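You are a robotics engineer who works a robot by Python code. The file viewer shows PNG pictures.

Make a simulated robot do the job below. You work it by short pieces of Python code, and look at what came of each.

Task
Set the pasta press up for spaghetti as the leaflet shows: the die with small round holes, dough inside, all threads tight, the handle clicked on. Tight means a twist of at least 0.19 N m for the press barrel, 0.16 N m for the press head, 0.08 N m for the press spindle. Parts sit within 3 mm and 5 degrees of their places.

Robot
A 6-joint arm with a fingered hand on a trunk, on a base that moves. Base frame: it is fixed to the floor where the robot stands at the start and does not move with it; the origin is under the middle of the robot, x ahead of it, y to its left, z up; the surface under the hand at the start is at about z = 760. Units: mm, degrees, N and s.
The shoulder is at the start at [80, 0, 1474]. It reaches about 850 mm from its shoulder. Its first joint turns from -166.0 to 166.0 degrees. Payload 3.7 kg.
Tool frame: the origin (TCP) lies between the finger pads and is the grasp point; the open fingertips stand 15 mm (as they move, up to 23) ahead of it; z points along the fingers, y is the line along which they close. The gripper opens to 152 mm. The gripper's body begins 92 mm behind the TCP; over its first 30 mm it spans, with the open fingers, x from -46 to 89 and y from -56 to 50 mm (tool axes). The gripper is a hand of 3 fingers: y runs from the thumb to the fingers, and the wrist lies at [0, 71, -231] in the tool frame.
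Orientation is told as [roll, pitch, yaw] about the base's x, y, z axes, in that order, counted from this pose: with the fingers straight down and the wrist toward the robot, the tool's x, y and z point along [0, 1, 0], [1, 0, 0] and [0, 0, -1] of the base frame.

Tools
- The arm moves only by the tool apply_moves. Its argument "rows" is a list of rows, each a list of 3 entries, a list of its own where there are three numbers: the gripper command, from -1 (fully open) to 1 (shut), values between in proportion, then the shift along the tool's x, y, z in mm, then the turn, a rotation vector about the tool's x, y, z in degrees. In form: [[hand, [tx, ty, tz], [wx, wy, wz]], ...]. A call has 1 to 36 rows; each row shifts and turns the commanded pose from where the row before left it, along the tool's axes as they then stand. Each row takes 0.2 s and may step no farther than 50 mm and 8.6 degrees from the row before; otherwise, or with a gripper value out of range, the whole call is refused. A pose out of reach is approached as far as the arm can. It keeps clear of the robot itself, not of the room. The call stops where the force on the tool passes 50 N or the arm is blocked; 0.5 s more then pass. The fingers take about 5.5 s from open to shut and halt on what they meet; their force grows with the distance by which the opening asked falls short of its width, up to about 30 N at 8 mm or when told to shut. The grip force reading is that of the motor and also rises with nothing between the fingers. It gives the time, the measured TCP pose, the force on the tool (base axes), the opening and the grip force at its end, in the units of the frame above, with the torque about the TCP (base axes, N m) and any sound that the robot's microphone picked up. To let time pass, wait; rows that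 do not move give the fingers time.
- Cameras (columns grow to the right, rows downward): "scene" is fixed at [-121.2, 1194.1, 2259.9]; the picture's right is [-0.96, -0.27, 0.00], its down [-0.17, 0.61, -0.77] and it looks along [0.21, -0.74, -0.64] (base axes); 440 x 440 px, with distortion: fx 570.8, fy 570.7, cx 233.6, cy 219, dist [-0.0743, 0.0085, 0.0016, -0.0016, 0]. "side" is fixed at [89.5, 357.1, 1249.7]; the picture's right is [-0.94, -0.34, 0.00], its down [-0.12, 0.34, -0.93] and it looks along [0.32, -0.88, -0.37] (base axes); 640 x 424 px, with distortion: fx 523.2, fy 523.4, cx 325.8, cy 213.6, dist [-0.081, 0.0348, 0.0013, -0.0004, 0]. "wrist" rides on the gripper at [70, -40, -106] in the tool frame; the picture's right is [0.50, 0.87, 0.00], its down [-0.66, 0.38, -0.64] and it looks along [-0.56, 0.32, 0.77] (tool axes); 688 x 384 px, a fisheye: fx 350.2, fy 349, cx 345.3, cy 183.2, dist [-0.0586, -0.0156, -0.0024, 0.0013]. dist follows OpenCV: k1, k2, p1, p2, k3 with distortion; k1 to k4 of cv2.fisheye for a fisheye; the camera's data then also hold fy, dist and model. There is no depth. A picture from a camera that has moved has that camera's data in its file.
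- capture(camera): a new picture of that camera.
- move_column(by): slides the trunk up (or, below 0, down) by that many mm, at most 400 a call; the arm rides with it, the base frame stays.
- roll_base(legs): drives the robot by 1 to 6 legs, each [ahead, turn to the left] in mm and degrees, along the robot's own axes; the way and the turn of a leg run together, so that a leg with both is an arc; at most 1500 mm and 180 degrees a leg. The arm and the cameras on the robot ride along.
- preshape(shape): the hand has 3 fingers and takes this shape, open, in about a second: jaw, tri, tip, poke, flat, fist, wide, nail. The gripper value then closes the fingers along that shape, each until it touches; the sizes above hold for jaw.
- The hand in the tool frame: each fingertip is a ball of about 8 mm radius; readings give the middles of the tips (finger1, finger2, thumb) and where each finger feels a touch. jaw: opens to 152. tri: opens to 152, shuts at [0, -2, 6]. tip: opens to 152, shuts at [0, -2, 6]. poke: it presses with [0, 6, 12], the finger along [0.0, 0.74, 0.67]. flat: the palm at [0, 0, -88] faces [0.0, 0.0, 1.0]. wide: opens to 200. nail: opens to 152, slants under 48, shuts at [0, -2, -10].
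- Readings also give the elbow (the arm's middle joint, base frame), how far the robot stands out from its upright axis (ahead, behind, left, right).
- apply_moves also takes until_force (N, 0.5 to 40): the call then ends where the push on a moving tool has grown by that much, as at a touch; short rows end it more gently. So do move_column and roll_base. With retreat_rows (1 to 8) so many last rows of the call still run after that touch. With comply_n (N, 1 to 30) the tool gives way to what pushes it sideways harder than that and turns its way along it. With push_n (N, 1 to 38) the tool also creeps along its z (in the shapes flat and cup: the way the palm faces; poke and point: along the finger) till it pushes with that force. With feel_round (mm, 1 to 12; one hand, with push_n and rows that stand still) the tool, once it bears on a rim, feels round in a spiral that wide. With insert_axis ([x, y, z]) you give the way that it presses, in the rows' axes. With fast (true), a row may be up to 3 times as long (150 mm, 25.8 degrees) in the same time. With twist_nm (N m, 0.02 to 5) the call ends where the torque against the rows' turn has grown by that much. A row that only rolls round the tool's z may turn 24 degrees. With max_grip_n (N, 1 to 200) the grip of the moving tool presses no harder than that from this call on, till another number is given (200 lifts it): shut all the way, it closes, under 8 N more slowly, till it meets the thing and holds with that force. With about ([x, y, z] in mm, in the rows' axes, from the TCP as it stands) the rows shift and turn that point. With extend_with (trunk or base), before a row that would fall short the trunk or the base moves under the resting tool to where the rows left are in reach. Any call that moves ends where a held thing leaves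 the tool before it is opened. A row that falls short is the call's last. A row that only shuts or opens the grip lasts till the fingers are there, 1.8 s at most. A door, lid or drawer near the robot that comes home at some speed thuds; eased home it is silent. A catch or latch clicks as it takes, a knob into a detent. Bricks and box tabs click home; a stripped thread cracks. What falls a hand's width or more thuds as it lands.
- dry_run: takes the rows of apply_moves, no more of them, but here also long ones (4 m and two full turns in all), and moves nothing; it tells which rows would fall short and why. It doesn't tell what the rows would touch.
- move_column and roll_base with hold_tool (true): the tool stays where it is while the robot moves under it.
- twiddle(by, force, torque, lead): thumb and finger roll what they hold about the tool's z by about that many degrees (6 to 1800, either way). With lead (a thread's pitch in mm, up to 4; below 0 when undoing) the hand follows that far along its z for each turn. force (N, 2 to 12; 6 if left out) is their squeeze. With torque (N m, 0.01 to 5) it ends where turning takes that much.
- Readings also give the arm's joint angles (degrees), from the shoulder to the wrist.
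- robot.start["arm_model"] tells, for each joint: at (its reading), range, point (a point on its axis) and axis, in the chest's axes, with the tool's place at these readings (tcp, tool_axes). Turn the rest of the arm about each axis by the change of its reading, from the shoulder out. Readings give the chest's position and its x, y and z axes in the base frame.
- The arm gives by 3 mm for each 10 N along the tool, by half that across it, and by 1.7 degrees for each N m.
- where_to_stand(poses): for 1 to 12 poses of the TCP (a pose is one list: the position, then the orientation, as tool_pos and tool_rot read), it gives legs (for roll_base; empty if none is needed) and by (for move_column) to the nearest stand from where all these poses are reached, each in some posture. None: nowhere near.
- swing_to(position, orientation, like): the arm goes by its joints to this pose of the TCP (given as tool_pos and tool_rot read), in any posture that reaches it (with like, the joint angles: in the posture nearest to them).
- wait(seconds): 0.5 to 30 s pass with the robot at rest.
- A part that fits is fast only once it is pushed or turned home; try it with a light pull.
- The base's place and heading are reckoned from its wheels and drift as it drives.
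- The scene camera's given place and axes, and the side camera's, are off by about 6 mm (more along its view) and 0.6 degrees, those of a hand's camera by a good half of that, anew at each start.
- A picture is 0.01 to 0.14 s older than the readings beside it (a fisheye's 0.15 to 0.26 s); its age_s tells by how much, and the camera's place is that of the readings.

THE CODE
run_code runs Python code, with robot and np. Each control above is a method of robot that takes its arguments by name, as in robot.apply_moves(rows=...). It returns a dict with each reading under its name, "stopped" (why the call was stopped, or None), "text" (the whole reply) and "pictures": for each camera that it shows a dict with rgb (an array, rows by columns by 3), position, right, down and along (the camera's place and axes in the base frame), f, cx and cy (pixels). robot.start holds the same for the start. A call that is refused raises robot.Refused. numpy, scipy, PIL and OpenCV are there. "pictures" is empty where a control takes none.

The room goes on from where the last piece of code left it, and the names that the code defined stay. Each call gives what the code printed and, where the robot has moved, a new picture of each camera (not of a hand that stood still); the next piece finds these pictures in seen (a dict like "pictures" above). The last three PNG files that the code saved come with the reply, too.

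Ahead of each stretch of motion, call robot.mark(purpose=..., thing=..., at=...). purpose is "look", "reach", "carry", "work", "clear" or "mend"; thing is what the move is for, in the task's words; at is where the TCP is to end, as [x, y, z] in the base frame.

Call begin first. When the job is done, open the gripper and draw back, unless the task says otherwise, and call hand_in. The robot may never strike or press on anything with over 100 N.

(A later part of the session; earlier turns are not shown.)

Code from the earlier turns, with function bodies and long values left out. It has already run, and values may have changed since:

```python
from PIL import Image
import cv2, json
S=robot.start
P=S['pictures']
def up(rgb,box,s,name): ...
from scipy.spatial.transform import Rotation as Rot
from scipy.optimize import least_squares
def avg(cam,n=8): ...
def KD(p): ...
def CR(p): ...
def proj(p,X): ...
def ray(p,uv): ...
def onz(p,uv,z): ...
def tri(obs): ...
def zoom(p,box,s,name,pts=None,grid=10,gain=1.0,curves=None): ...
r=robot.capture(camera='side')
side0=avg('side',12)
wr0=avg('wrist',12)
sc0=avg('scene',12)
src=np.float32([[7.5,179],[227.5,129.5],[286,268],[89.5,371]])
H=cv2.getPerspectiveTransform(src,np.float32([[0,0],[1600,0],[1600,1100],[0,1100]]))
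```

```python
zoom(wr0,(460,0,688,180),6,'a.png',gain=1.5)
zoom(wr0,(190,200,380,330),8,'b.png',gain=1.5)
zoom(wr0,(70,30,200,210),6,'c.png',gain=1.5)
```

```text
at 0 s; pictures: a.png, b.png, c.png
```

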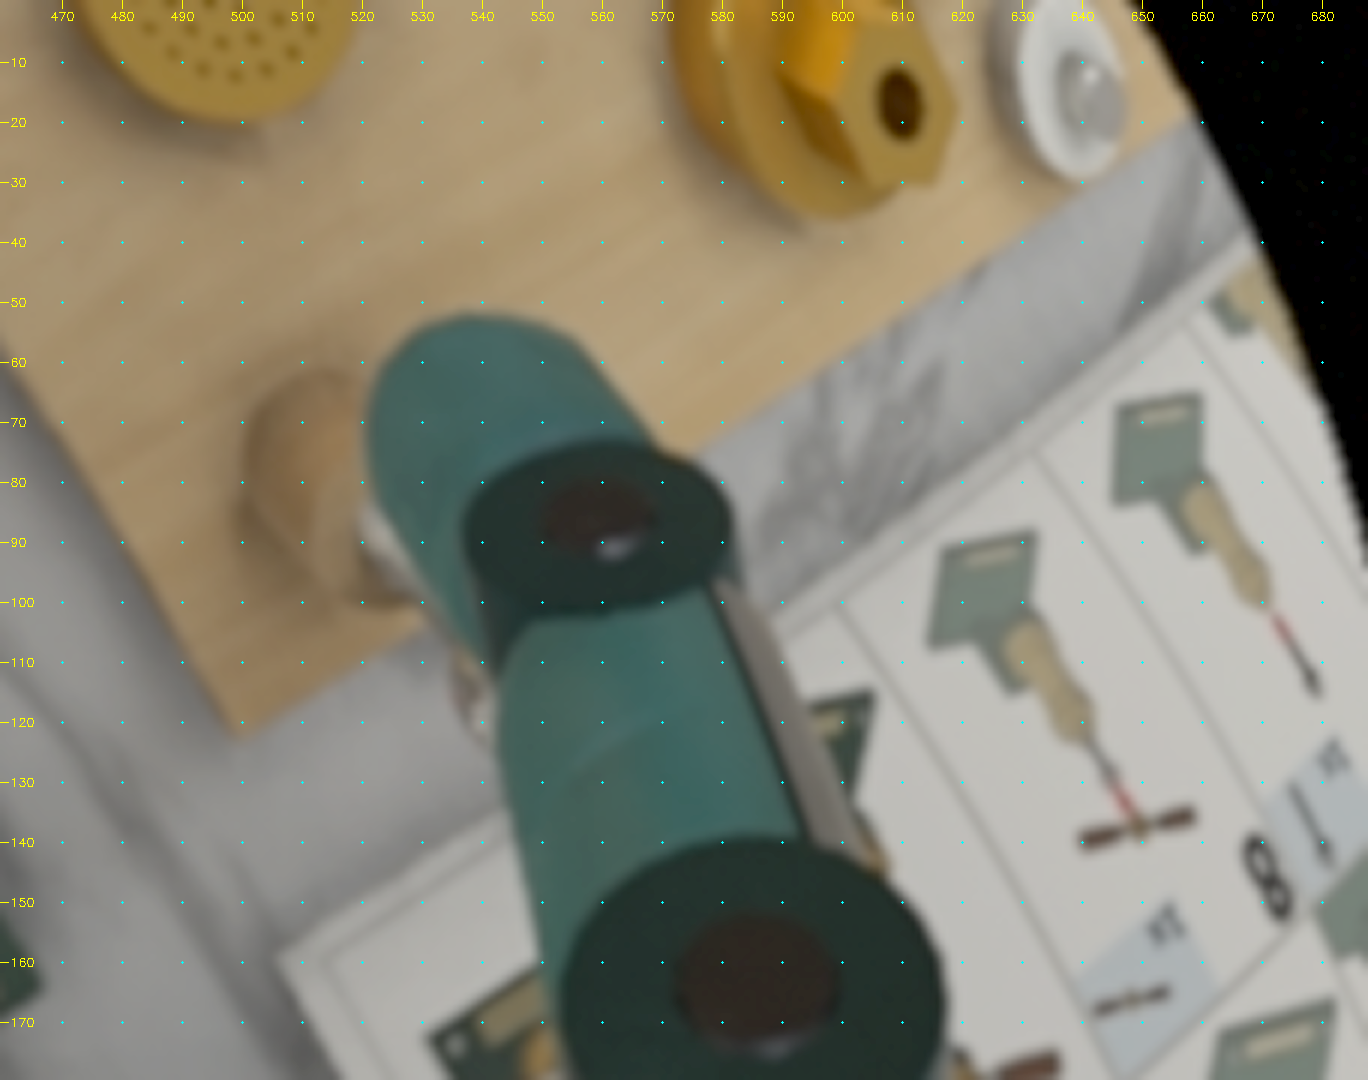

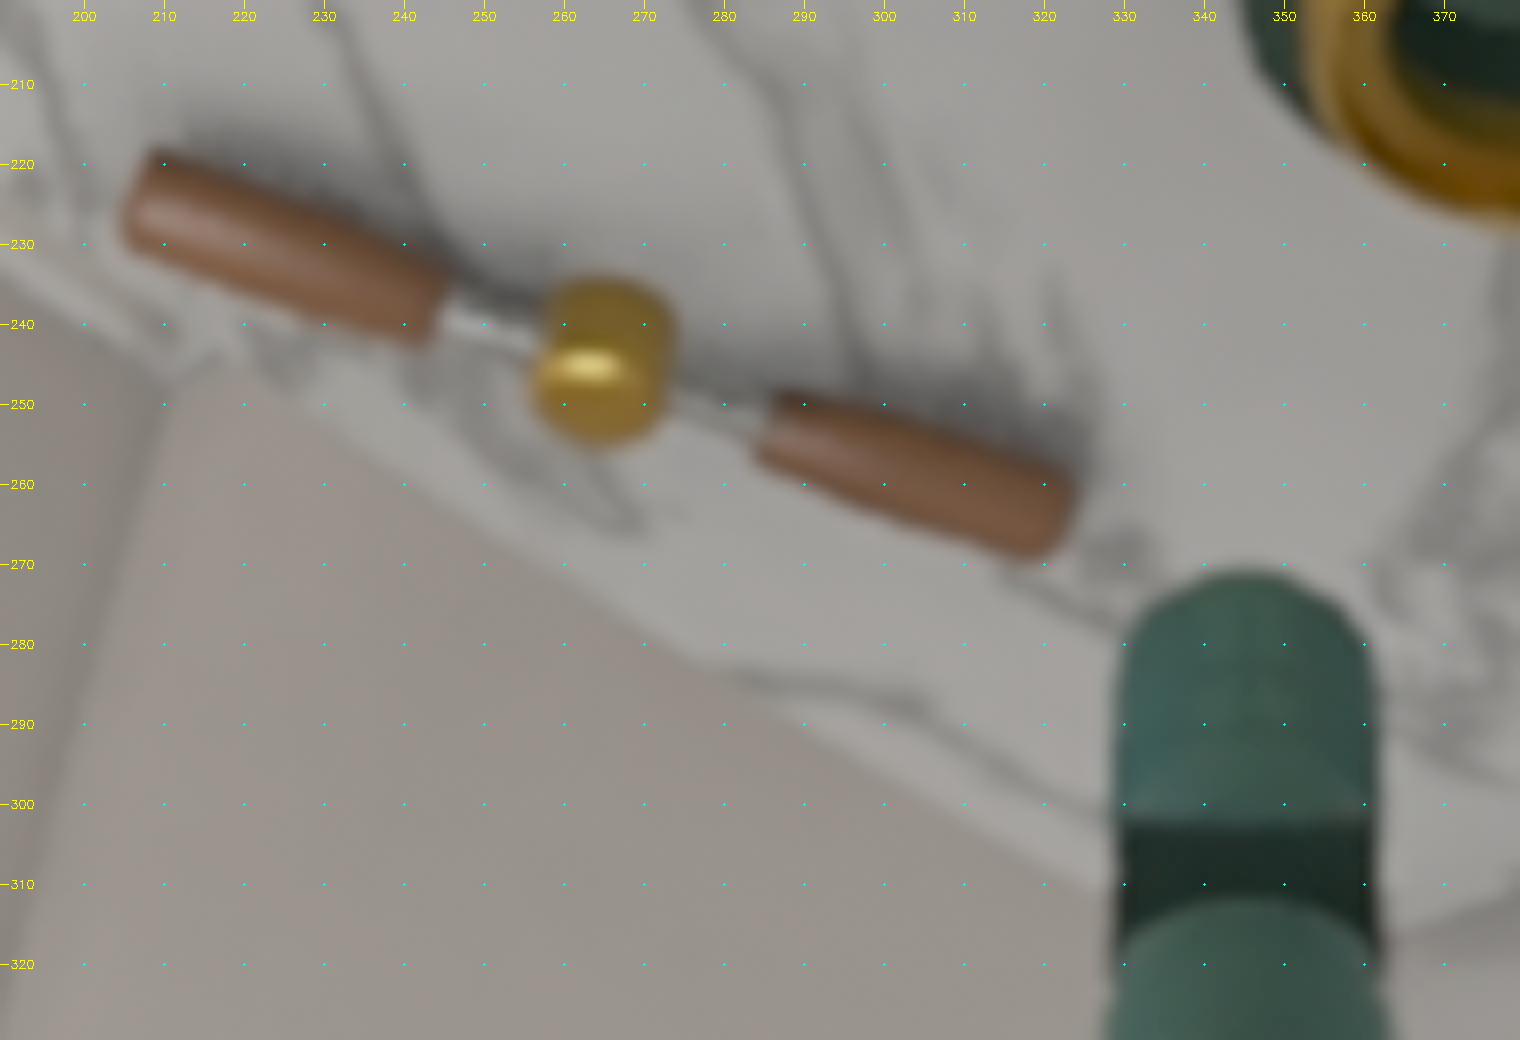

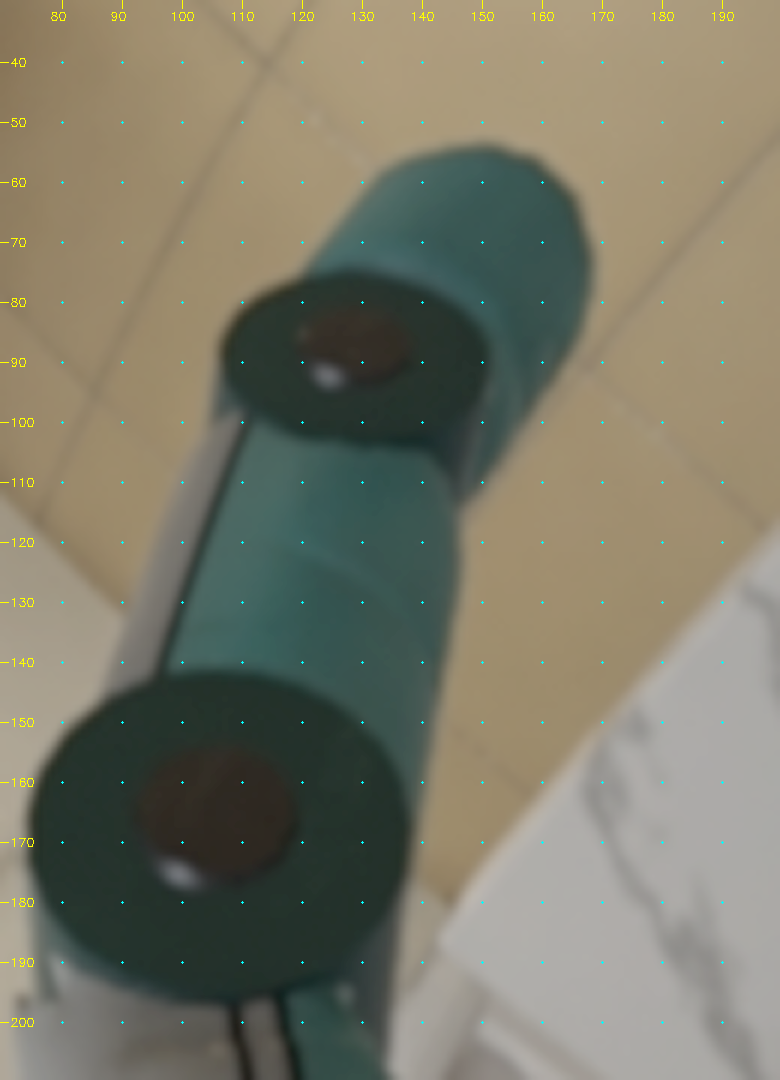

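```python
R0=np.array([[0,1,0],[1,0,0],[0,0,-1.]]).T
def Rt(rpy): return Rot.from_euler('xyz',rpy,degrees=True).as_matrix()@R0
def rpy_of(R): return Rot.from_matrix(R@R0.T).as_euler('xyz',degrees=True)
obs={
'boltA':dict(side=(377.3,279.3),wrist=(396.2,89.3),scene=(239.7,229)),
'boltB':dict(side=(413.6,256.7),wrist=(307.0,151.2),scene=(258.2,213.3)),
'boltC':dict(side=(324.2,258.7),wrist=(453.9,165.8),scene=(213.6,216.3)),
'l1':dict(side=(378,275.5),wrist=(388.8,105.3),scene=(240,226.3)),
'l2':dict(side=(387,279),wrist=(376,90.5),scene=(243.7,228.8)),
'l3':dict(side=(412.7,263),wrist=(313.5,135.5),scene=(257.3,216.7)),
'l4':dict(side=(404,259.3),wrist=(326.3,148.8),scene=(253.7,214.5)),
'barrel':dict(side=(291.7,198.7),wrist=(487.8,272.5),scene=(195.2,184.8)),
'head':dict(side=(253.6,312.8),wrist=(609.6,17.1),scene=(188.7,255)),
'hub':dict(side=(421.2,219),wrist=(264.3,250)),
'leaf':dict(side=(286,267.8),wrist=(505.6,159.7),scene=(195,222.5)),
'ring':dict(side=(376,215.7),wrist=(384.3,207),scene=(237.8,198.6)),
'piston':dict(side=(194,336),wrist=(643.3,17),scene=(165.8,267)),
'dough':dict(side=(240.3,340.3),scene=(187.3,270)),
'die':dict(side=(340.6,313),scene=(223.8,251)),
'die5':dict(side=(294.3,350.5),scene=(207,270.6)),
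'spindle':dict(side=(306.6,239.3),scene=(207.5,219.3)),
'boardc':dict(side=(395.7,317.3),scene=(247.8,250.5)),
}
cams=dict(side=side0,wrist=wr0,scene=sc0)
for k,o in obs.items():
    X,e=tri([(cams[c],np.array(uv)) for c,uv in o.items()]); print(k,X.round(1),e)
T=np.array([205.9,-454.7,1013.3]);tips=np.array([[73,42.2,6],[-73,42.2,6],[0,-84,6.]])@R0.T+T
for c in cams: print(c,proj(cams[c],tips).round(1))
def adj(p,x):
    q=dict(p); R=CR(p); R2=R@Rot.from_rotvec(np.radians(x[3:6])).as_matrix().T
    q['position']=p['position']+x[:3]; q['right'],q['down'],q['along']=R2; return q
tipobs=[('side',0,(392,179.3)),('side',1,(411,155.8)),('side',2,(482.7,175)),('wrist',0,(541.5,73)),('wrist',1,(345.4,287.5)),('wrist',2,(147.5,74.5)),('scene',2,(283.5,194.3)),('scene',0,(244.3,200.7))]
names=list(obs)
X0=np.array([tri([(cams[c],np.array(uv)) for c,uv in obs[k].items()])[0] for k in names])
def res(x):
    cc={c:adj(cams[c],x[6*i:6*i+6]) for i,c in enumerate(cams)}
    X=x[18:].reshape(-1,3); r=[]
    for k,Xi in zip(names,X):
        for c,uv in obs[k].items(): r+=list((proj(cc[c],Xi)[0]-uv)/0.4)
    for c,i,uv in tipobs: r+=list((proj(cc[c],tips[i])[0]-uv)/(2 if c=='wrist' else 0.6))
    for i,c in enumerate(cams):
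        s=0.55 if c=='wrist' else 1
        r+=list(x[6*i:6*i+3]/(5*s))+list(x[6*i+3:6*i+6]/(0.4*s))
    return np.array(r)
o=least_squares(res,np.r_[np.zeros(18),X0.ravel()]); print(o.cost); print(o.x[:18].reshape(3,6).round(2))
for k,X in zip(names,o.x[18:].reshape(-1,3)): print(k,X.round(1))
cc={c:adj(cams[c],o.x[6*i:6*i+6]) for i,c in enumerate(cams)}
for c,i,uv in tipobs: print(c,i,(proj(cc[c],tips[i])[0]-uv).round(1))
```

```text
boltA [ 303.3 -493.1  771.4] [array([-4.86,  1.18]), array([7.58, 4.86]), array([4.55, 0.34])]
boltB [ 256.2 -612.6  772.5] [array([-3.83,  0.61]), array([8.28, 1.88]), array([ 4.36, -0.23])]
boltC [ 431.7 -546.8  766.5] [array([-5.37,  1.8 ]), array([3.16, 4.84]), array([3.88, 0.4 ])]
l1 [ 308.3 -515.7  766.9] [array([-5.05,  1.28]), array([6.79, 4.16]), array([4.47, 0.16])]
l2 [ 288.  -506.5  767. ] [array([-5.  ,  1.65]), array([9.26, 4.55]), array([ 5.07, -0.04])]
l3 [ 254.  -591.3  769.5] [array([-4.07,  0.2 ]), array([8.58, 2.67]), array([4.55, 0.16])]
l4 [ 274.3 -602.   768.8] [array([-4.08,  0.48]), array([6.41, 2.38]), array([3.98, 0.08])]
barrel [ 534.2 -617.6  860.7] [array([-5.77,  1.82]), array([0.37, 2.6 ]), array([ 3.19, -0.21])]
head [ 437.6 -250.7  812. ] [array([-6.16,  1.62]), array([3.56, 6.03]), array([3.9 , 0.74])]
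hub [ 268.7 -816.1  778.2] [array([0.36, 0.11]), array([0.5 , 0.26])]
leaf [ 499.3 -502.2  755. ] [array([-5.95,  1.9 ]), array([1.66, 4.01]), array([3.66, 0.18])]
ring [ 334.6 -579.9  860.3] [array([-5.83,  2.85]), array([6.95, 3.27]), array([ 4.68, -0.81])]
piston [ 503.9 -183.6  796.1] [array([-6.71,  2.1 ]), array([2.76, 5.74]), array([3.93, 0.71])]
dough [ 439.9 -212.9  782. ] [array([-4.81,  3.76]), array([ 1.8 , -1.64])]
die [ 331. -343.  782.] [array([-8.07,  0.51]), array([ 3.48, -0.38])]
die5 [ 377.6 -263.6  745.8] [array([-6.5 ,  2.93]), array([ 2.63, -1.36])]
spindle [ 412.6 -401.5  876.2] [array([-7.3 ,  1.34]), array([ 3.27, -0.78])]
boardc [ 240.2 -353.   792.2] [array([-7.69, -2.09]), array([3.25, 0.78])]
side [[393.7 181.6]
 [412.5 157.5]
 [483.3 176.8]]
wrist [[536.   74.5]
 [343.8 280.4]
 [152.5  74.6]]
scene [[252.  201.5]
 [261.5 178.7]
 [290.6 195.4]]
24.148780319254662
[[-1.46 -1.29 -2.93  0.02  0.1  -0.01]
 [ 0.94 -1.81 -3.69  0.18  0.06 -0.17]
 [-3.87 -0.93 -1.5  -0.11  0.48 -0.42]]
boltA [ 290.9 -491.8  773.4]
boltB [ 245.3 -613.8  771.4]
boltC [ 414.3 -539.3  773.4]
l1 [ 295.9 -513.8  769.8]
l2 [ 274.9 -506.   768.9]
l3 [ 242.8 -592.2  768. ]
l4 [ 263.7 -600.6  769.4]
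barrel [ 511.9 -604.9  867.9]
head [ 425.2 -253.5  812.6]
hub [ 266.2 -812.8  776.4]
leaf [ 480.9 -496.6  762.1]
ring [ 318.8 -572.4  867.1]
piston [ 490.5 -187.1  796.9]
dough [ 399.  -164.4  827.2]
die [ 312.7 -337.8  786.5]
die5 [ 343.6 -219.2  787. ]
spindle [ 391.8 -390.4  883. ]
boardc [ 230.9 -384.1  768.2]
side 0 [0.3 0.2]
side 1 [ 0.3 -0.2]
side 2 [-0.5 -0.2]
wrist 0 [0.1 1. ]
wrist 1 [-0.6 -2.6]
wrist 2 [-0.1  0.7]
scene 2 [-0.4  0.6]
scene 0 [0.3 0.2]
at 0 s; pictures: none, as the robot has not moved
```

```python
sd,wr,sc=cc['side'],cc['wrist'],cc['scene']
def circ(c,r,z=None,n=60):
    a=np.linspace(0,2*np.pi,n); z=c[2] if z is None else z
    return np.c_[c[0]+r*np.cos(a),c[1]+r*np.sin(a),np.full(n,z)]
def width(p,X,u0,u1,v):
    d=ray(p,[(u0,v),(u1,v)]); return np.linalg.norm(np.array(X)-p['position'])*2*np.sin(np.arccos(d[0]@d[1])/2)
XX=dict(zip(names,o.x[18:].reshape(-1,3)))
for n,k,u0,u1,v in [('die','die',323.8,357.3,314),('ring','ring',360.3,391.8,216),('ringgreen','ring',355.7,395.6,225),('barrel','barrel',278.8,304.8,200),('bore','barrel',280.8,302.6,199),('collar','barrel',276,309.3,238),('dough','dough',224.5,256,341),('head','head',232.8,276.3,328),('hex','head',241.5,266,314),('hole','head',248.5,258.8,313),('piston','piston',178.8,210.5,344),('knob','piston',187.4,201,338),('sp collar','spindle',297.8,315.5,247),('sp pin','spindle',303.7,309.7,242),('sp thread','spindle',302.5,311,265),('holder','spindle',297,317,279),('hub','hub',415.3,427,222)]:
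    print(n,round(width(sd,XX[k],u0,u1,v),1))
M={'die':[(25.5,786.5),(25.5,772)],'ring':[(31,867),(31,853),(39,853),(39,837)],'barrel':[(27.5,868),(23,868),(37,760),(37,785)],'dough':[(21,827),(21,772)],'head':[(7.5,812.6),(33,772),(33,792)],'piston':[(9,797),(22.5,786),(22.5,772)],'spindle':[(5,883),(15,868),(15,858),(17.5,772),(17.5,806)],'hub':[(13.5,780),(13.5,760)]}
def curves(p): return [proj(p,circ(XX[k],r,z)) for k in M for r,z in M[k]]
zoom(sd,(265,185,475,305),7,'a.png',gain=1.3,curves=curves(sd))
zoom(sd,(160,270,400,424),6,'b.png',gain=1.3,curves=curves(sd))
zoom(wr,(240,0,688,300),3,'c.png',gain=1.5,curves=curves(wr),grid=20)
```

```text
die 54.3
ring 61.5
ringgreen 77.9
barrel 55.3
bore 46.3
collar 70.7
dough 42.4
head 65.9
hex 37.3
hole 15.7
piston 45.8
knob 19.7
sp collar 29.8
sp pin 10.1
sp thread 14.3
holder 33.5
hub 27.8
at 0 s; pictures: a.png, b.png, c.png
```

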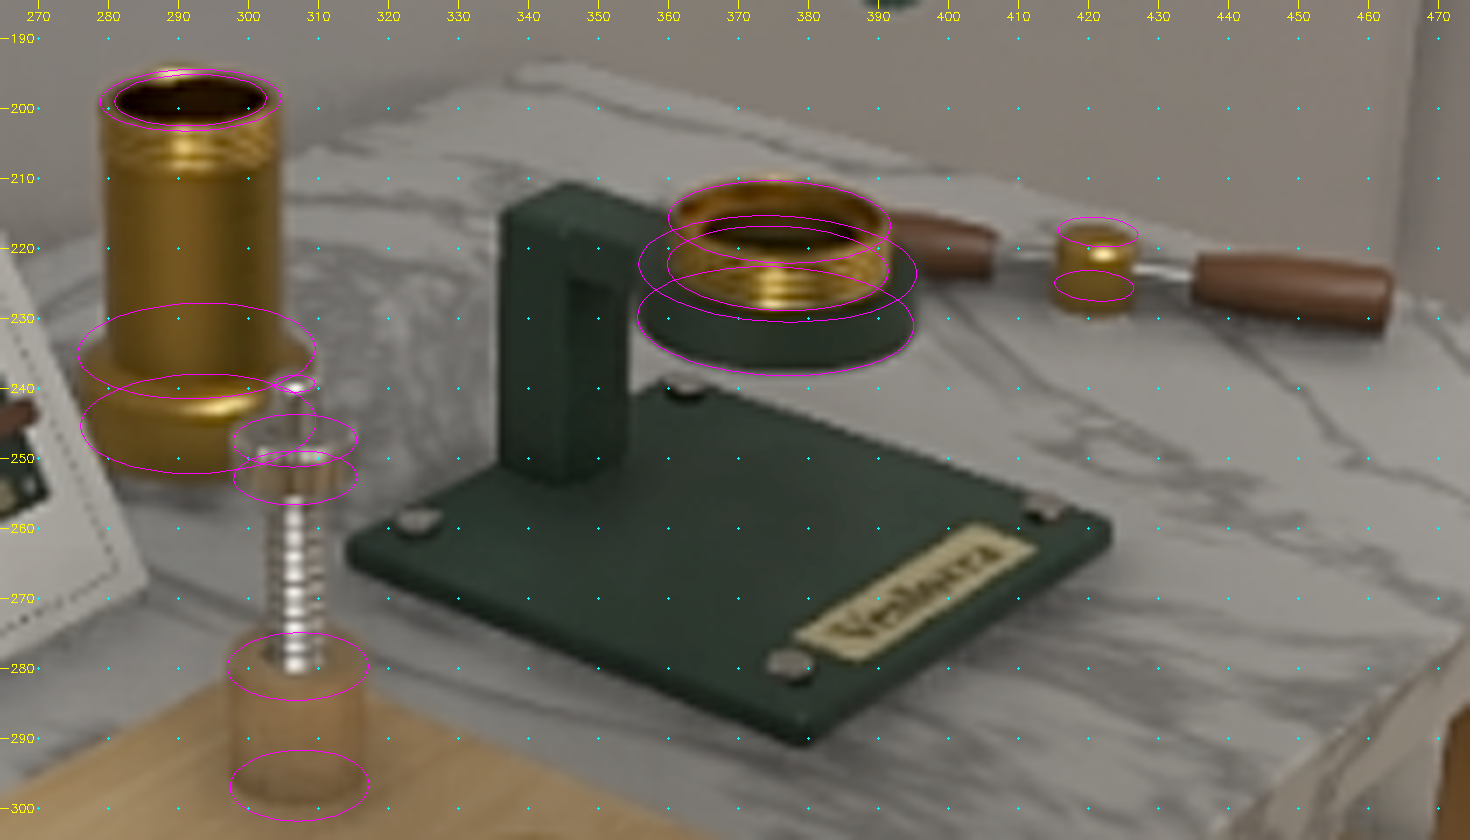

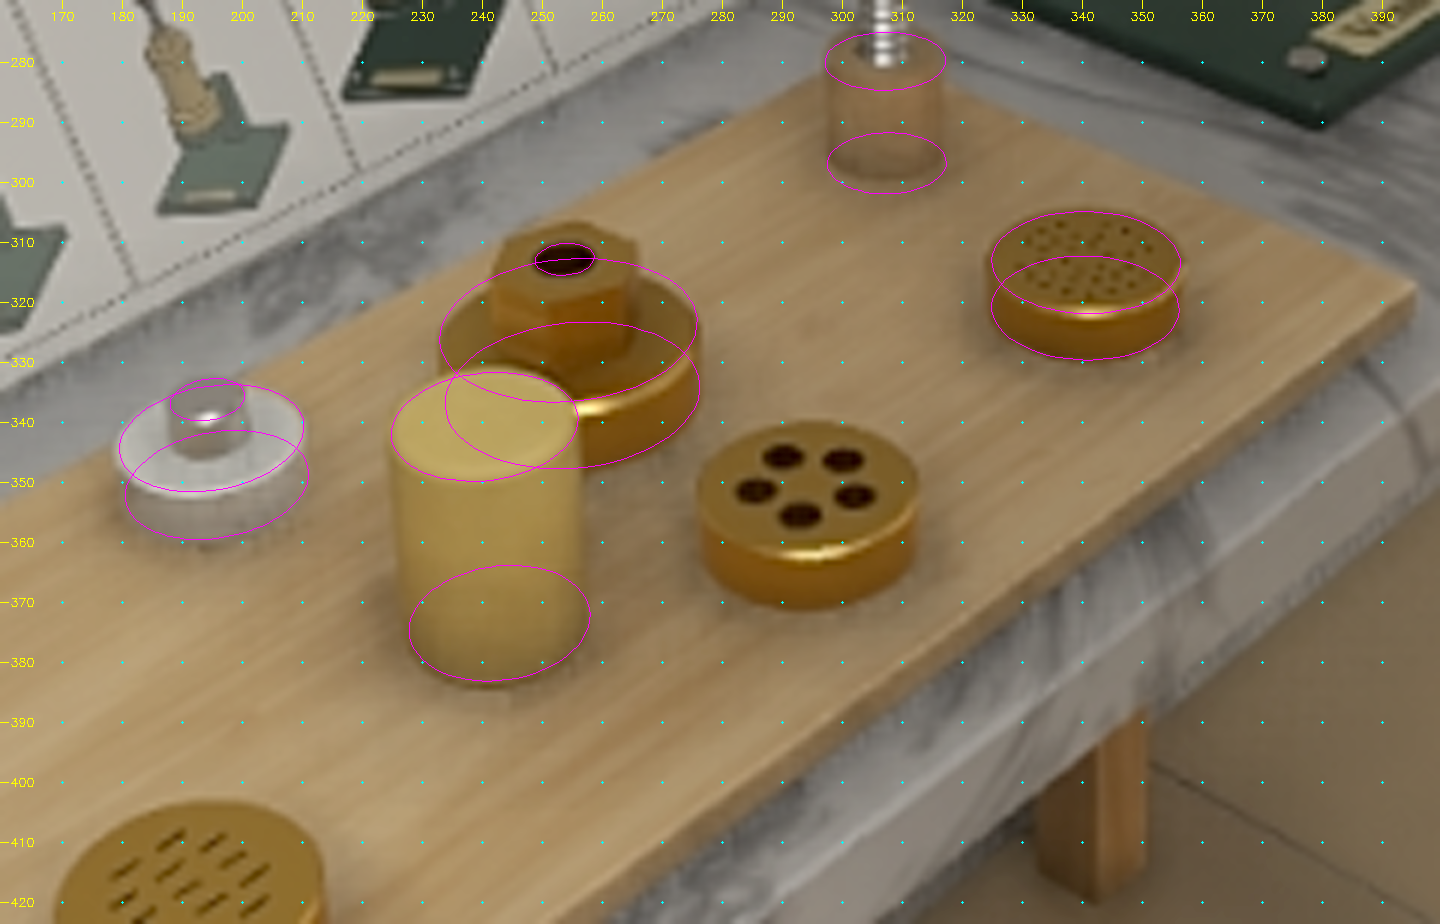

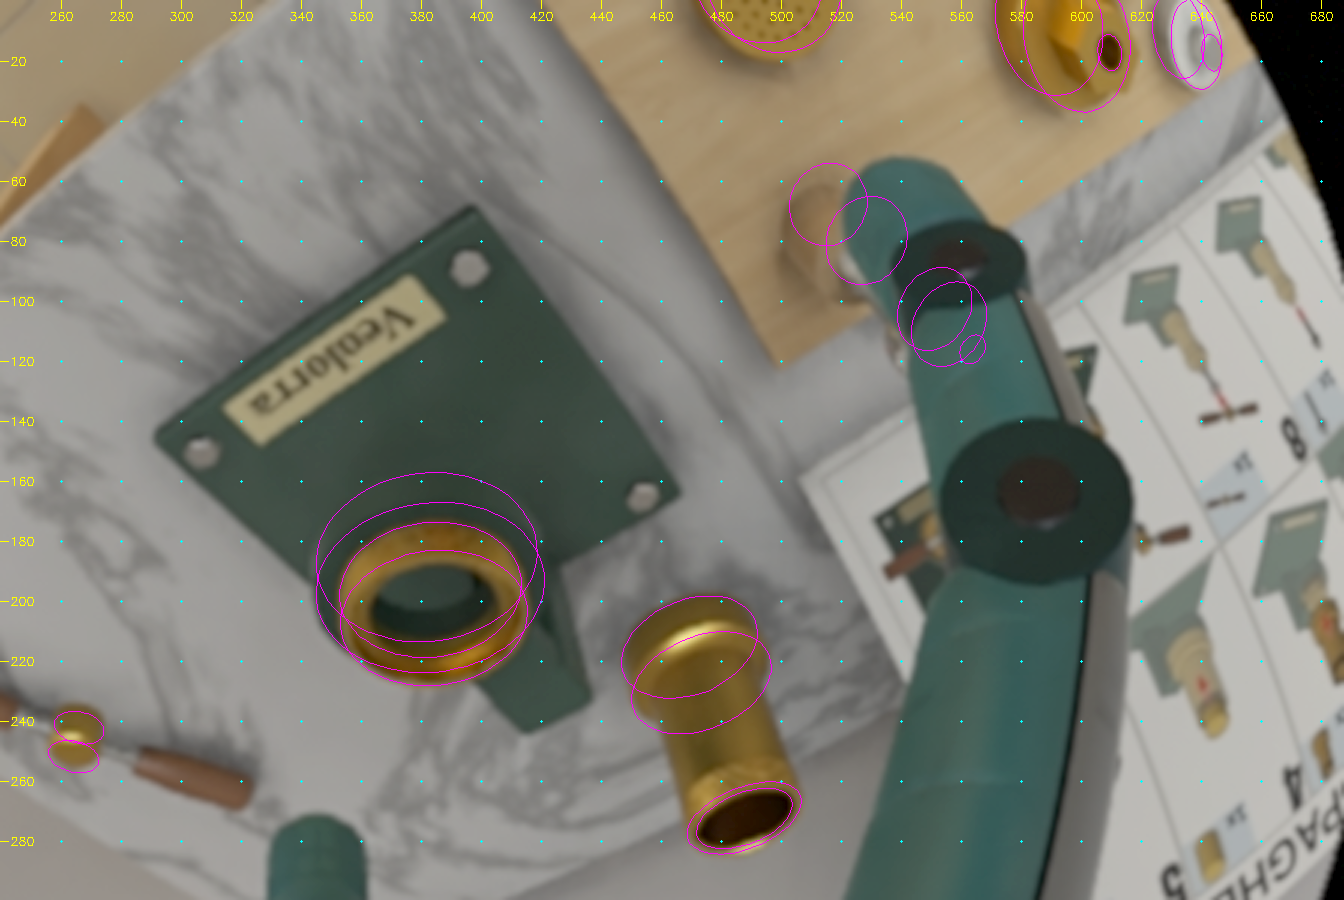

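```python
AM=S['arm_model']; q0=np.array(AM['at']); PT=np.array(AM['point']); AX=np.array(AM['axis']); RG=np.array(AM['range'])
act=[0,1,3,4,5,6]
def rod(a,t):
    a=a/np.linalg.norm(a); K=np.array([[0,-a[2],a[1]],[a[2],0,-a[0]],[-a[1],a[0],0]]); return np.eye(3)+np.sin(t)*K+(1-np.cos(t))*K@K
def fk(q,chest=np.array([0,0,1473.]),allp=False):
    R=np.eye(3); t=np.zeros(3); ps=[]
    for i in range(7):
        ps.append(R@PT[i]+t+chest)
        if i==2: continue
        Ri=rod(AX[i],np.radians(q[i]-q0[i])); ti=PT[i]-Ri@PT[i]
        t=R@ti+t; R=R@Ri
    p=R@np.array(AM['tcp'])+t+chest; Rr=R@np.array(AM['tool_axes']).T
    return (p,Rr,ps) if allp else (p,Rr)
def ik(p,R,qi=None,chest=np.array([0,0,1473.])):
    q=(q0 if qi is None else np.array(qi,float)).copy()
    def f(x):
        q[act]=x; a,b=fk(q,chest); return np.r_[(a-p),Rot.from_matrix(b@R.T).as_rotvec()*300]
    s=least_squares(f,q[act],method='lm',xtol=1e-6,max_nfev=200); q[act]=s.x
    m=np.min(np.minimum(q-RG[:,0],RG[:,1]-q)[act])
    return q,np.linalg.norm(s.fun),m
import time; t=time.time()
for n,p in [('die',(313,-338,790)),('ring',(319,-572,880)),('r960',(319,-572,960)),('r1050',(319,-572,1050)),('r1120',(319,-572,1120)),('barrel',(512,-605,850)),('dough',(399,-164,825)),('piston',(490,-187,795)),('head',(425,-253,800)),('spindle',(392,-395,865)),('spindle up',(392,-395,1100)),('hub',(266,-813,778))]:
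    print(n)
    for y in range(-180,91,30):
        q,e,m=ik(np.array(p,float),Rt([0,0,y]),[60,30,0,60,0,-100,-80-y])
        print('   ',y,q.round(0),round(e,1),round(m,1))
print(time.time()-t)
```

```text
die
    -180 [ 64.  21.   0.  43.  46. -54.  91.] 0.0 40.8
    -150 [ 65.  36.   0.  13.  46. -63.  58.] 3.6 11.5
    -120 [ 63.  38.   0.  13.  33. -76.  41.] 23.4 11.5
    -90 [ 60.  40.   0.  13.  19. -85.  23.] 37.7 11.5
    -60 [ 56.  40.   0.  13.   3. -89.   3.] 43.7 11.5
    -30 [ 52.  40.   0.  13. -14. -87. -17.] 40.5 11.5
    0 [ 48.  39.   0.  13. -29. -79. -36.] 28.5 11.5
    30 [ 46.  37.   0.  13. -42. -67. -53.] 10.1 11.5
    60 [ 46.  24.   0.  37. -46. -59. -82.] 0.0 35.1
    90 [  49.   16.    0.   51.  -39.  -42. -115.] 0.0 49.3
ring
    -180 [ 73.  51.   0.  13.  47. -54.  81.] 77.0 11.5
    -150 [ 73.  53.   0.  13.  40. -70.  61.] 100.6 11.5
    -120 [ 72.  54.   0.  13.  28. -83.  40.] 121.5 11.5
    -90 [ 69.  55.   0.  13.  13. -91.  18.] 134.8 11.5
    -60 [ 67.  55.   0.  13.  -4. -93.  -6.] 137.6 11.5
    -30 [ 64.  54.   0.  13. -21. -88. -29.] 129.5 11.5
    0 [ 62.  53.   0.  13. -35. -77. -51.] 112.0 11.5
    30 [ 61.  52.   0.  13. -44. -62. -71.] 89.1 11.5
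    60 [ 62.  51.   0.  13. -47. -45. -93.] 66.3 11.5
    90 [  65.   50.    0.   13.  -36.  -27. -128.] 50.0 11.5
r960
    -180 [ 73.  58.   0.  13.  43. -61.  88.] 43.5 11.5
    -150 [ 73.  59.   0.  13.  39. -78.  66.] 69.2 11.5
    -120 [ 72.  60.   0.  13.  29. -91.  44.] 91.7 11.5
    -90 [  70.   61.    0.   13.   13. -100.   20.] 106.1 11.5
    -60 [  67.   61.    0.   13.   -4. -102.   -6.] 109.2 11.5
    -30 [ 64.  61.   0.  13. -21. -96. -32.] 100.3 11.5
    0 [ 62.  60.   0.  13. -34. -85. -55.] 81.5 11.5
    30 [ 61.  59.   0.  13. -42. -70. -77.] 56.7 11.5
    60 [  62.   57.    0.   13.  -42.  -52. -101.] 31.8 11.5
    90 [  65.   57.    0.   13.  -28.  -35. -136.] 13.8 11.5
r1050
    -180 [ 74.  66.   0.  13.  41. -70.  95.] 15.7 11.5
    -150 [ 74.  67.   0.  13.  39. -86.  72.] 43.0 11.5
    -120 [  72.   68.    0.   13.   29. -100.   48.] 66.9 11.5
    -90 [  70.   68.    0.   13.   14. -109.   22.] 82.2 5.6
    -60 [  67.   68.    0.   13.   -5. -111.   -7.] 85.5 3.6
    -30 [  64.   68.    0.   13.  -22. -106.  -35.] 76.1 9.3
    0 [ 62.  67.   0.  13. -35. -94. -60.] 56.1 11.5
    30 [ 61.  66.   0.  13. -41. -79. -83.] 29.7 11.5
    60 [  62.   66.    0.   13.  -38.  -61. -108.] 3.2 11.5
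    90 [  65.   52.    0.   43.  -19.  -59. -150.] 0.0 21.9
r1120
    -180 [ 74.  73.   0.  13.  39. -76. 100.] 1.3 11.5
    -150 [ 74.  73.   0.  13.  39. -93.  76.] 29.4 11.5
    -120 [  72.   74.    0.   13.   30. -107.   51.] 54.1 8.0
    -90 [  70.   74.    0.   13.   15. -116.   23.] 69.9 -1.5
    -60 [  67.   74.    0.   13.   -5. -119.   -8.] 73.3 -3.6
    -30 [  64.   74.    0.   13.  -23. -113.  -38.] 63.6 2.4
    0 [  62.   73.    0.   13.  -35. -100.  -64.] 42.9 11.5
    30 [ 61.  73.   0.  13. -40. -85. -87.] 15.7 11.5
    60 [  62.   61.    0.   39.  -34.  -78. -121.] 0.0 36.6
    90 [  65.   54.    0.   55.  -17.  -72. -155.] 0.0 17.3
barrel
    -180 [ 58.  52.   0.  13.  51. -39.  88.] 174.2 11.5
    -150 [ 59.  53.   0.  13.  46. -55.  67.] 194.8 11.5
    -120 [ 58.  54.   0.  13.  35. -70.  48.] 215.8 11.5
    -90 [ 57.  55.   0.  13.  20. -80.  27.] 231.9 11.5
    -60 [ 55.  56.   0.  13.   3. -84.   4.] 239.1 11.5
    -30 [ 53.  56.   0.  13. -14. -82. -19.] 235.7 11.5
    0 [ 51.  55.   0.  13. -30. -74. -40.] 222.5 11.5
    30 [ 50.  54.   0.  13. -42. -61. -60.] 202.8 11.5
    60 [ 51.  52.   0.  13. -50. -45. -80.] 181.4 11.5
    90 [  52.   52.    0.   13.  -48.  -28. -105.] 164.1 11.5
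dough
    -180 [ 33.   2.   0.  79.  28. -49. 134.] 0.0 38.0
    -150 [ 38.   7.   0.  73.  40. -68. 100.] 0.0 47.4
    -120 [ 38.  14.   0.  63.  40. -85.  75.] 0.0 29.9
    -90 [ 36.  21.   0.  51.  31. -98.  51.] 0.0 17.4
    -60 [  32.   28.    0.   39.   18. -103.   26.] 0.0 11.6
    -30 [  28.   32.    0.   33.    2. -104.    2.] 0.0 10.8
    0 [  23.   29.    0.   37.  -15. -104.  -22.] 0.0 11.3
    30 [ 19.  23.   0.  49. -29. -99. -46.] 0.0 15.9
    60 [ 16.  15.   0.  61. -39. -88. -71.] 0.0 27.1
    90 [ 16.   8.   0.  71. -41. -71. -95.] 0.0 43.9
piston
    -180 [ 29.  24.   0.  39.  36. -32. 126.] 0.0 37.4
    -150 [ 33.  37.   0.  13.  55. -44.  78.] 2.0 11.5
    -120 [ 33.  39.   0.  13.  46. -62.  61.] 23.4 11.5
    -90 [ 32.  41.   0.  13.  34. -76.  43.] 43.7 11.5
    -60 [ 29.  42.   0.  13.  19. -85.  24.] 58.5 11.5
    -30 [ 25.  42.   0.  13.   3. -89.   4.] 65.0 11.5
    0 [ 21.  42.   0.  13. -14. -87. -17.] 62.0 11.5
    30 [ 18.  41.   0.  13. -29. -79. -36.] 49.9 11.5
    60 [ 16.  39.   0.  13. -42. -67. -54.] 31.2 11.5
    90 [ 16.  38.   0.  13. -52. -51. -72.] 9.6 11.5
head
    -180 [ 43.  19.   0.  49.  39. -43. 114.] 0.0 46.9
    -150 [ 45.  29.   0.  32.  47. -59.  80.] 0.0 29.7
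    -120 [ 45.  39.   0.  13.  41. -69.  53.] 15.1 11.5
    -90 [ 43.  40.   0.  13.  28. -81.  36.] 33.7 11.5
    -60 [ 39.  41.   0.  13.  13. -88.  16.] 45.5 11.5
    -30 [ 35.  42.   0.  13.  -3. -90.  -4.] 48.3 11.5
    0 [ 32.  41.   0.  13. -20. -86. -24.] 41.6 11.5
    30 [ 28.  40.   0.  13. -34. -76. -43.] 26.6 11.5
    60 [ 27.  38.   0.  13. -46. -63. -61.] 6.1 11.5
    90 [ 28.  24.   0.  41. -45. -53. -93.] 0.0 39.0
spindle
    -180 [ 59.  36.   0.  34.  42. -55. 101.] 0.0 32.3
    -150 [ 60.  47.   0.  13.  44. -66.  69.] 15.0 11.5
    -120 [ 59.  48.   0.  13.  35. -81.  50.] 38.0 11.5
    -90 [ 56.  49.   0.  13.  21. -91.  29.] 55.3 11.5
    -60 [ 53.  50.   0.  13.   5. -96.   6.] 63.5 11.5
    -30 [ 49.  50.   0.  13. -12. -95. -17.] 61.1 11.5
    0 [ 46.  49.   0.  13. -27. -87. -38.] 48.6 11.5
    30 [ 44.  48.   0.  13. -39. -75. -58.] 28.2 11.5
    60 [ 44.  46.   0.  13. -47. -58. -78.] 4.2 11.5
    90 [  46.   31.    0.   43.  -36.  -49. -118.] 0.0 41.0
spindle up
    -180 [ 59.  35.   0.  88.  34. -98. 134.] 0.0 16.6
    -150 [  60.   41.    0.   77.   43. -111.  109.] 0.0 4.1
    -120 [  59.   48.    0.   63.   43. -124.   82.] 0.0 -9.2
    -90 [  56.   54.    0.   49.   30. -134.   49.] 0.0 -19.3
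    -60 [  53.   59.    0.   40.    7. -138.   11.] 0.0 -23.3
    -30 [  49.   57.    0.   43.  -18. -137.  -28.] 0.0 -22.3
    0 [  46.   52.    0.   55.  -37. -130.  -65.] 0.0 -15.4
    30 [  44.   45.    0.   69.  -45. -118.  -95.] 0.0 -3.4
    60 [  44.   38.    0.   82.  -40. -105. -120.] 0.0 10.0
    90 [  46.   33.    0.   92.  -27.  -94. -146.] 0.0 21.1
hub
    -180 [ 80.  51.   0.  13.  51. -45.  67.] 293.1 11.5
    -150 [ 80.  52.   0.  13.  40. -58.  49.] 311.7 11.5
    -120 [ 79.  53.   0.  13.  25. -69.  30.] 327.5 11.5
    -90 [ 78.  53.   0.  13.   8. -75.   9.] 336.2 11.5
    -60 [ 76.  53.   0.  13. -10. -74. -12.] 335.5 11.5
    -30 [ 75.  53.   0.  13. -27. -68. -33.] 325.6 11.5
    0 [ 74.  52.   0.  13. -41. -57. -52.] 309.2 11.5
    30 [ 74.  51.   0.  13. -52. -42. -70.] 290.5 11.5
    60 [ 75.  50.   0.  13. -58. -26. -89.] 274.5 11.5
    90 [  76.   49.    0.   13.  -40.  -11. -130.] 265.6 11.5
1.6344807147979736
at 0 s; pictures: none, as the robot has not moved
```

```python
U=np.array([0.937,-0.35]);V=np.array([0.35,0.937])
uv=lambda X:np.c_[np.atleast_2d(X)[:,:2]@U,np.atleast_2d(X)[:,:2]@V].round(0)
print('front edge',uv(onz(sd,[(517,241),(400,345),(310,415)],760)),'back corner',uv(onz(sd,[(343,193.5)],760)))
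print('near corner',uv(onz(sc,[(176.5,324)],760)),'leg foot',uv(onz(sc,[(287,316)],0)))
print('leaflet top',tri([(sd,np.array((227.5,129.5))),(sc,np.array((162,157)))]),tri([(sd,np.array((7.5,179))),(sc,np.array((85,212)))]))
print('base rim',onz(sc,[(211,425),(270,372),(346,425)],100).round(0))
print('handle ends',onz(wr,[(206.5,224.3),(322.5,264.5)],770).round(1),onz(sd,[(463,227.5)],770).round(1))
for dz in (-700,-620,-560,-500,-440,-400,-360):
    print('dz',dz)
    for r_ in (300,350,400,450,500,550,600):
        s='';q=np.array([0,30,0,70,-10,-60,-160.])
        for psi in range(170,-1,-10):
            q2,e,m=ik(np.array([80+r_,0,1473.+dz]),Rt([0,0,psi]),q)
            ok=e<0.5 and q2[3]>25
            if ok:q=q2
            s+=('#' if m>8 else '+' if m>1 else 'j') if ok else '.'
        print('  ',r_,s)
```

```text
front edge [[ 319. -731.]
 [ 309. -228.]
 [ 314.  -25.]] back corner [[ 821. -727.]]
near corner [[343. 157.]] leg foot [[ 360. -685.]]
leaflet top (array([ 625.61498065, -550.87275468, 1020.2666501 ]), [array([-0.02,  0.01]), array([ 0.01, -0.01])]) (array([ 757.75668651, -149.60433332, 1024.12344206]), [array([ 0.69, -0.6 ]), array([-0.22,  0.29])])
base rim [[ 278.  -13.  100.]
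 [  98. -336.  100.]
 [-266. -159.  100.]]
handle ends [[ 166.3 -814.   770. ]
 [ 365.2 -805.5  770. ]] [[ 166.6 -809.9  770. ]]
dz -700
   300 ##################
   350 ###########.......
   400 ######............
   450 ..................
   500 ..................
   550 ..................
   600 ..................
dz -620
   300 ###########+jjjjjj
   350 ############++jjjj
   400 ##############....
   450 #########.........
   500 #####.............
   550 ..................
   600 ..................
dz -560
   300 +########+jjjjjjjj
   350 +########++jjjjjjj
   400 +#########++jjjjjj
   450 +#############....
   500 +########.........
   550 ####..............
   600 ..................
dz -500
   300 +######+jjjjjjjjjj
   350 +######++jjjjjjjjj
   400 +#######+jjjjjjjjj
   450 +########++jjjjjjj
   500 +###########......
   550 +######...........
   600 ###...............
dz -440
   300 +####++jjjjjjjjjjj
   350 +#####+jjjjjjjjjjj
   400 +#####++jjjjjjjjjj
   450 +######++jjjjjjjjj
   500 +########+jjjjj...
   550 +#########........
   600 +####.............
dz -400
   300 j###+jjjjjjjjjjjjj
   350 j###++jjjjjjjjjjjj
   400 j####++jjjjjjjjjjj
   450 +#####++jjjjjjjjjj
   500 +######++jjjjjjjjj
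   550 +##########.......
   600 +######...........
dz -360
   300 j++jjjjjjjjjjjjjjj
   350 j+++jjjjjjjjjjjjjj
   400 j+#++jjjjjjjjjjjjj
   450 j####++jjjjjjjjjjj
   500 j#####++jjjjjjjjjj
   550 +#######++jj......
   600 +######...........
at 0 s; pictures: none, as the robot has not moved
```

```python
CMD=dict(p=np.array([206.,-455,1013]),R=Rt([0,0,0]),g=-1.0)
G=lambda gap:float(np.clip(1-gap/76.,-1,1))
LOG=[]
def show(r,full=False):
    LOG.append(r)
    skip=('elbow','stands out','chest axes','shape','trunk')
    print(' | '.join(l for l in r['text'].split('\n') if full or not l.startswith(skip)))
    return r
def plan(wps,yaw=None,vmax=40,wmax=8,acc=12,blend=40,tilt=(0,0),yspan=(0,1),p0=None,Rs=None):
    p0=CMD['p'] if p0 is None else p0; Rs=CMD['R'] if Rs is None else Rs
    W=[np.array(p0,float)]+[np.array(w,float) for w in wps]
    pts=[W[0]]
    for i in range(1,len(W)-1):
        a,b,c=W[i-1],W[i],W[i+1]; la,lc=np.linalg.norm(a-b),np.linalg.norm(c-b)
        bl=blend[i-1] if hasattr(blend,'__len__') else blend
        da=min(bl,la*(0.95 if i==1 else 0.5)); dc=min(bl,lc*(0.95 if i==len(W)-2 else 0.5))
        A=b+(a-b)/la*da; C=b+(c-b)/lc*dc
        pts+=[(1-t)**2*A+2*t*(1-t)*b+t*t*C for t in np.linspace(0,1,15)]
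    pts.append(W[-1]); pts=np.array(pts)
    s=np.r_[0,np.cumsum(np.linalg.norm(np.diff(pts,axis=0),axis=1))]; L=s[-1]
    e0=rpy_of(Rs); yaw=e0[2] if yaw is None else yaw
    e1=np.array([tilt[0],tilt[1],e0[2]+(yaw-e0[2]+180)%360-180])
    for n in range(1,200):
        k=np.arange(n); ramp=max(1.,vmax/acc)
        w=np.minimum(np.minimum((k+.7)/ramp,(n-k-.3)/ramp),1); f=np.cumsum(w)/w.sum()
        fy=np.clip((f-yspan[0])/(yspan[1]-yspan[0]),0,1)
        if np.diff(np.r_[0,f]).max()*L<=vmax and np.diff(np.r_[0,fy]).max()*np.linalg.norm(e1-e0)<=wmax and f[0]*L<=acc: break
    return [(np.array([np.interp(a*L,s,pts[:,j]) for j in range(3)]),Rt(e0+(e1-e0)*b)) for a,b in zip(f,fy)]
def torows(poses,g):
    p,R=CMD['p'],CMD['R']; rows=[]
    for i,(a,B) in enumerate(poses):
        gi=g[min(i,len(g)-1)] if hasattr(g,'__len__') else g
        rows.append([float(gi),[round(float(x),3) for x in R.T@(a-p)],[round(float(x),3) for x in Rot.from_matrix(R.T@B).as_rotvec(degrees=True)]]); p,R=a,B
    return rows
def sync(r): CMD['p']=np.array(r['tool_pos'],float); CMD['R']=Rt(r['tool_rot'])
def run(poses,g=None,**kw):
    g=CMD['g'] if g is None else g
    rows=torows(poses,g); r=show(robot.apply_moves(rows=rows,**kw)); CMD['g']=rows[-1][0]
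    if r['stopped'] or 'push_n' in kw: sync(r); print('STOP/SYNC',r['stopped'])
    else:
        CMD['p'],CMD['R']=poses[-1]; print('   err',(np.array(r['tool_pos'])-CMD['p']).round(1),Rot.from_matrix(Rt(r['tool_rot'])@CMD['R'].T).as_rotvec(degrees=True).round(2))
    return r
def dry(poses): print(len(poses),robot.dry_run(rows=torows(poses,CMD['g']))['text'])
ps=plan([(313,-338,930)],yaw=95); dry(ps)
print(robot.where_to_stand(poses=[[313,-338,790,0,0,95],[319,-572,980,0,0,97],[512,-605,850,0,0,110]])['text'])
for p_,R_ in ps[::2]: print(p_.round(),ik(p_,R_)[0].round())
```

```text
15 every row is in reach
fingertips at the last pose, as now bent (base frame): [[237.0, -303.0, 925.0], [382.0, -290.0, 925.0], [321.0, -422.0, 925.0]]
legs: [[0.0, -63.4], [335.4, 0.0], [0.0, 63.4]]
by: -100.0
[ 208. -453. 1012.] [  66.   36.    0.   67.  -41. -114.  -81.]
[ 220. -440. 1002.] [  64.   32.    0.   72.  -41. -110.  -89.]
[ 237. -421.  989.] [  60.   27.    0.   79.  -41. -103.  -99.]
[ 255. -401.  975.] [  57.   22.    0.   84.  -39.  -95. -108.]
[ 273. -382.  961.] [  55.   17.    0.   88.  -36.  -87. -118.]
[ 291. -363.  947.] [  52.   13.    0.   91.  -31.  -79. -128.]
[ 307. -345.  935.] [  50.   10.    0.   93.  -26.  -72. -138.]
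[ 313. -338.  930.] [  50.    9.    0.   93.  -23.  -69. -143.]
at 0 s; pictures: scene, wrist, side
```

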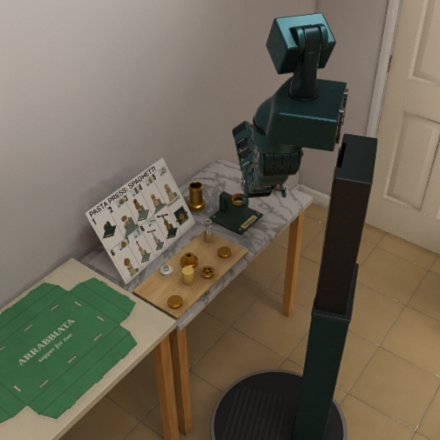

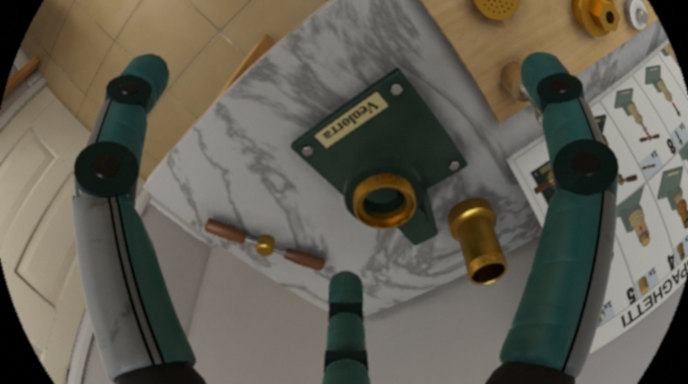

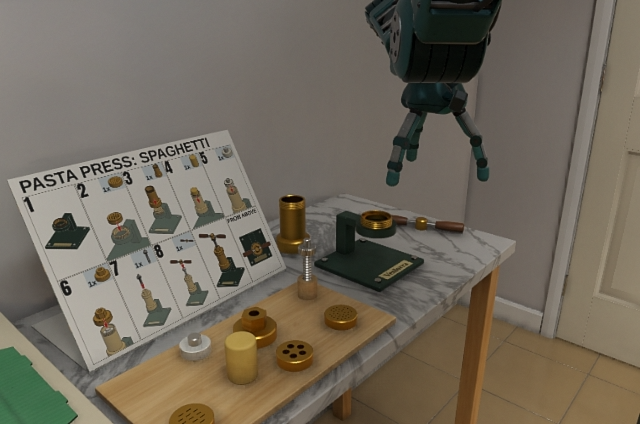

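```python
VIEWS=[dict(r=S,wrist=wr0,side=side0,scene=sc0,fr=0,name='start')]
FR=0
def snap(r,name,n=6):
    v=dict(r=r,wrist=avg('wrist',n),side=avg('side',n),scene=avg('scene',n),fr=FR,name=name,cmd=dict(CMD)); VIEWS.append(v); return v
robot.mark(purpose='reach',thing='die with small round holes',at=[313,-338,789])
show(robot.preshape(shape='tip'))
CMD['p']=np.array([206.,-455,1014])
r=run(plan([(313,-338,935),(313,-338,880)],yaw=95,blend=50),G(80))
v1=snap(r,'over die')
zoom(v1['wrist'],(0,0,688,384),2,'a.png',gain=1.4,grid=50)
```

```text
clock: 0.9 | tool_pos: [205.9, -454.5, 1014.3] | tool_rot: [-0.1, 0.1, 0.0] | ft_force: [0.3, -0.7, -0.1] | ft_torque: [0.01, -0.02, 0.0] | finger_gap: 151.9 | finger_force: 0.0 | fingertips: [[72.9, 42.0, 5.8], [-73.4, 42.5, 6.1], [0.1, -83.4, 6.0]] | joint angles: [66.6, 36.9, 0.0, 65.7, -40.4, -114.5, -80.0] | robot x, y, heading: [-1.6, -1.9, 0.0] | chest position: [-0.2, 0.4, 1473.0]
clock: 4.2 | tool_pos: [312.5, -338.4, 879.1] | tool_rot: [-0.2, -0.1, 94.9] | ft_force: [-0.1, -0.3, 0.7] | ft_torque: [-0.03, 0.01, 0.01] | finger_gap: 79.2 | finger_force: 0.1 | fingertips: [[40.9, 23.6, 6.1], [-42.1, 24.2, 6.0], [-0.2, -48.9, 6.0]] | joint angles: [49.9, 9.2, 0.0, 81.4, -25.5, -58.9, -137.7] | joints allow a turn about the tool's z of: [320.0, -20.0] | robot x, y, heading: [-1.6, -1.9, 0.0] | chest position: [-0.2, 0.4, 1473.0]
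   err [-0.5 -0.4 -0.9] [ 0.12 -0.19 -0.1 ]
at 4 s; pictures: scene, wrist, side, a.png
```

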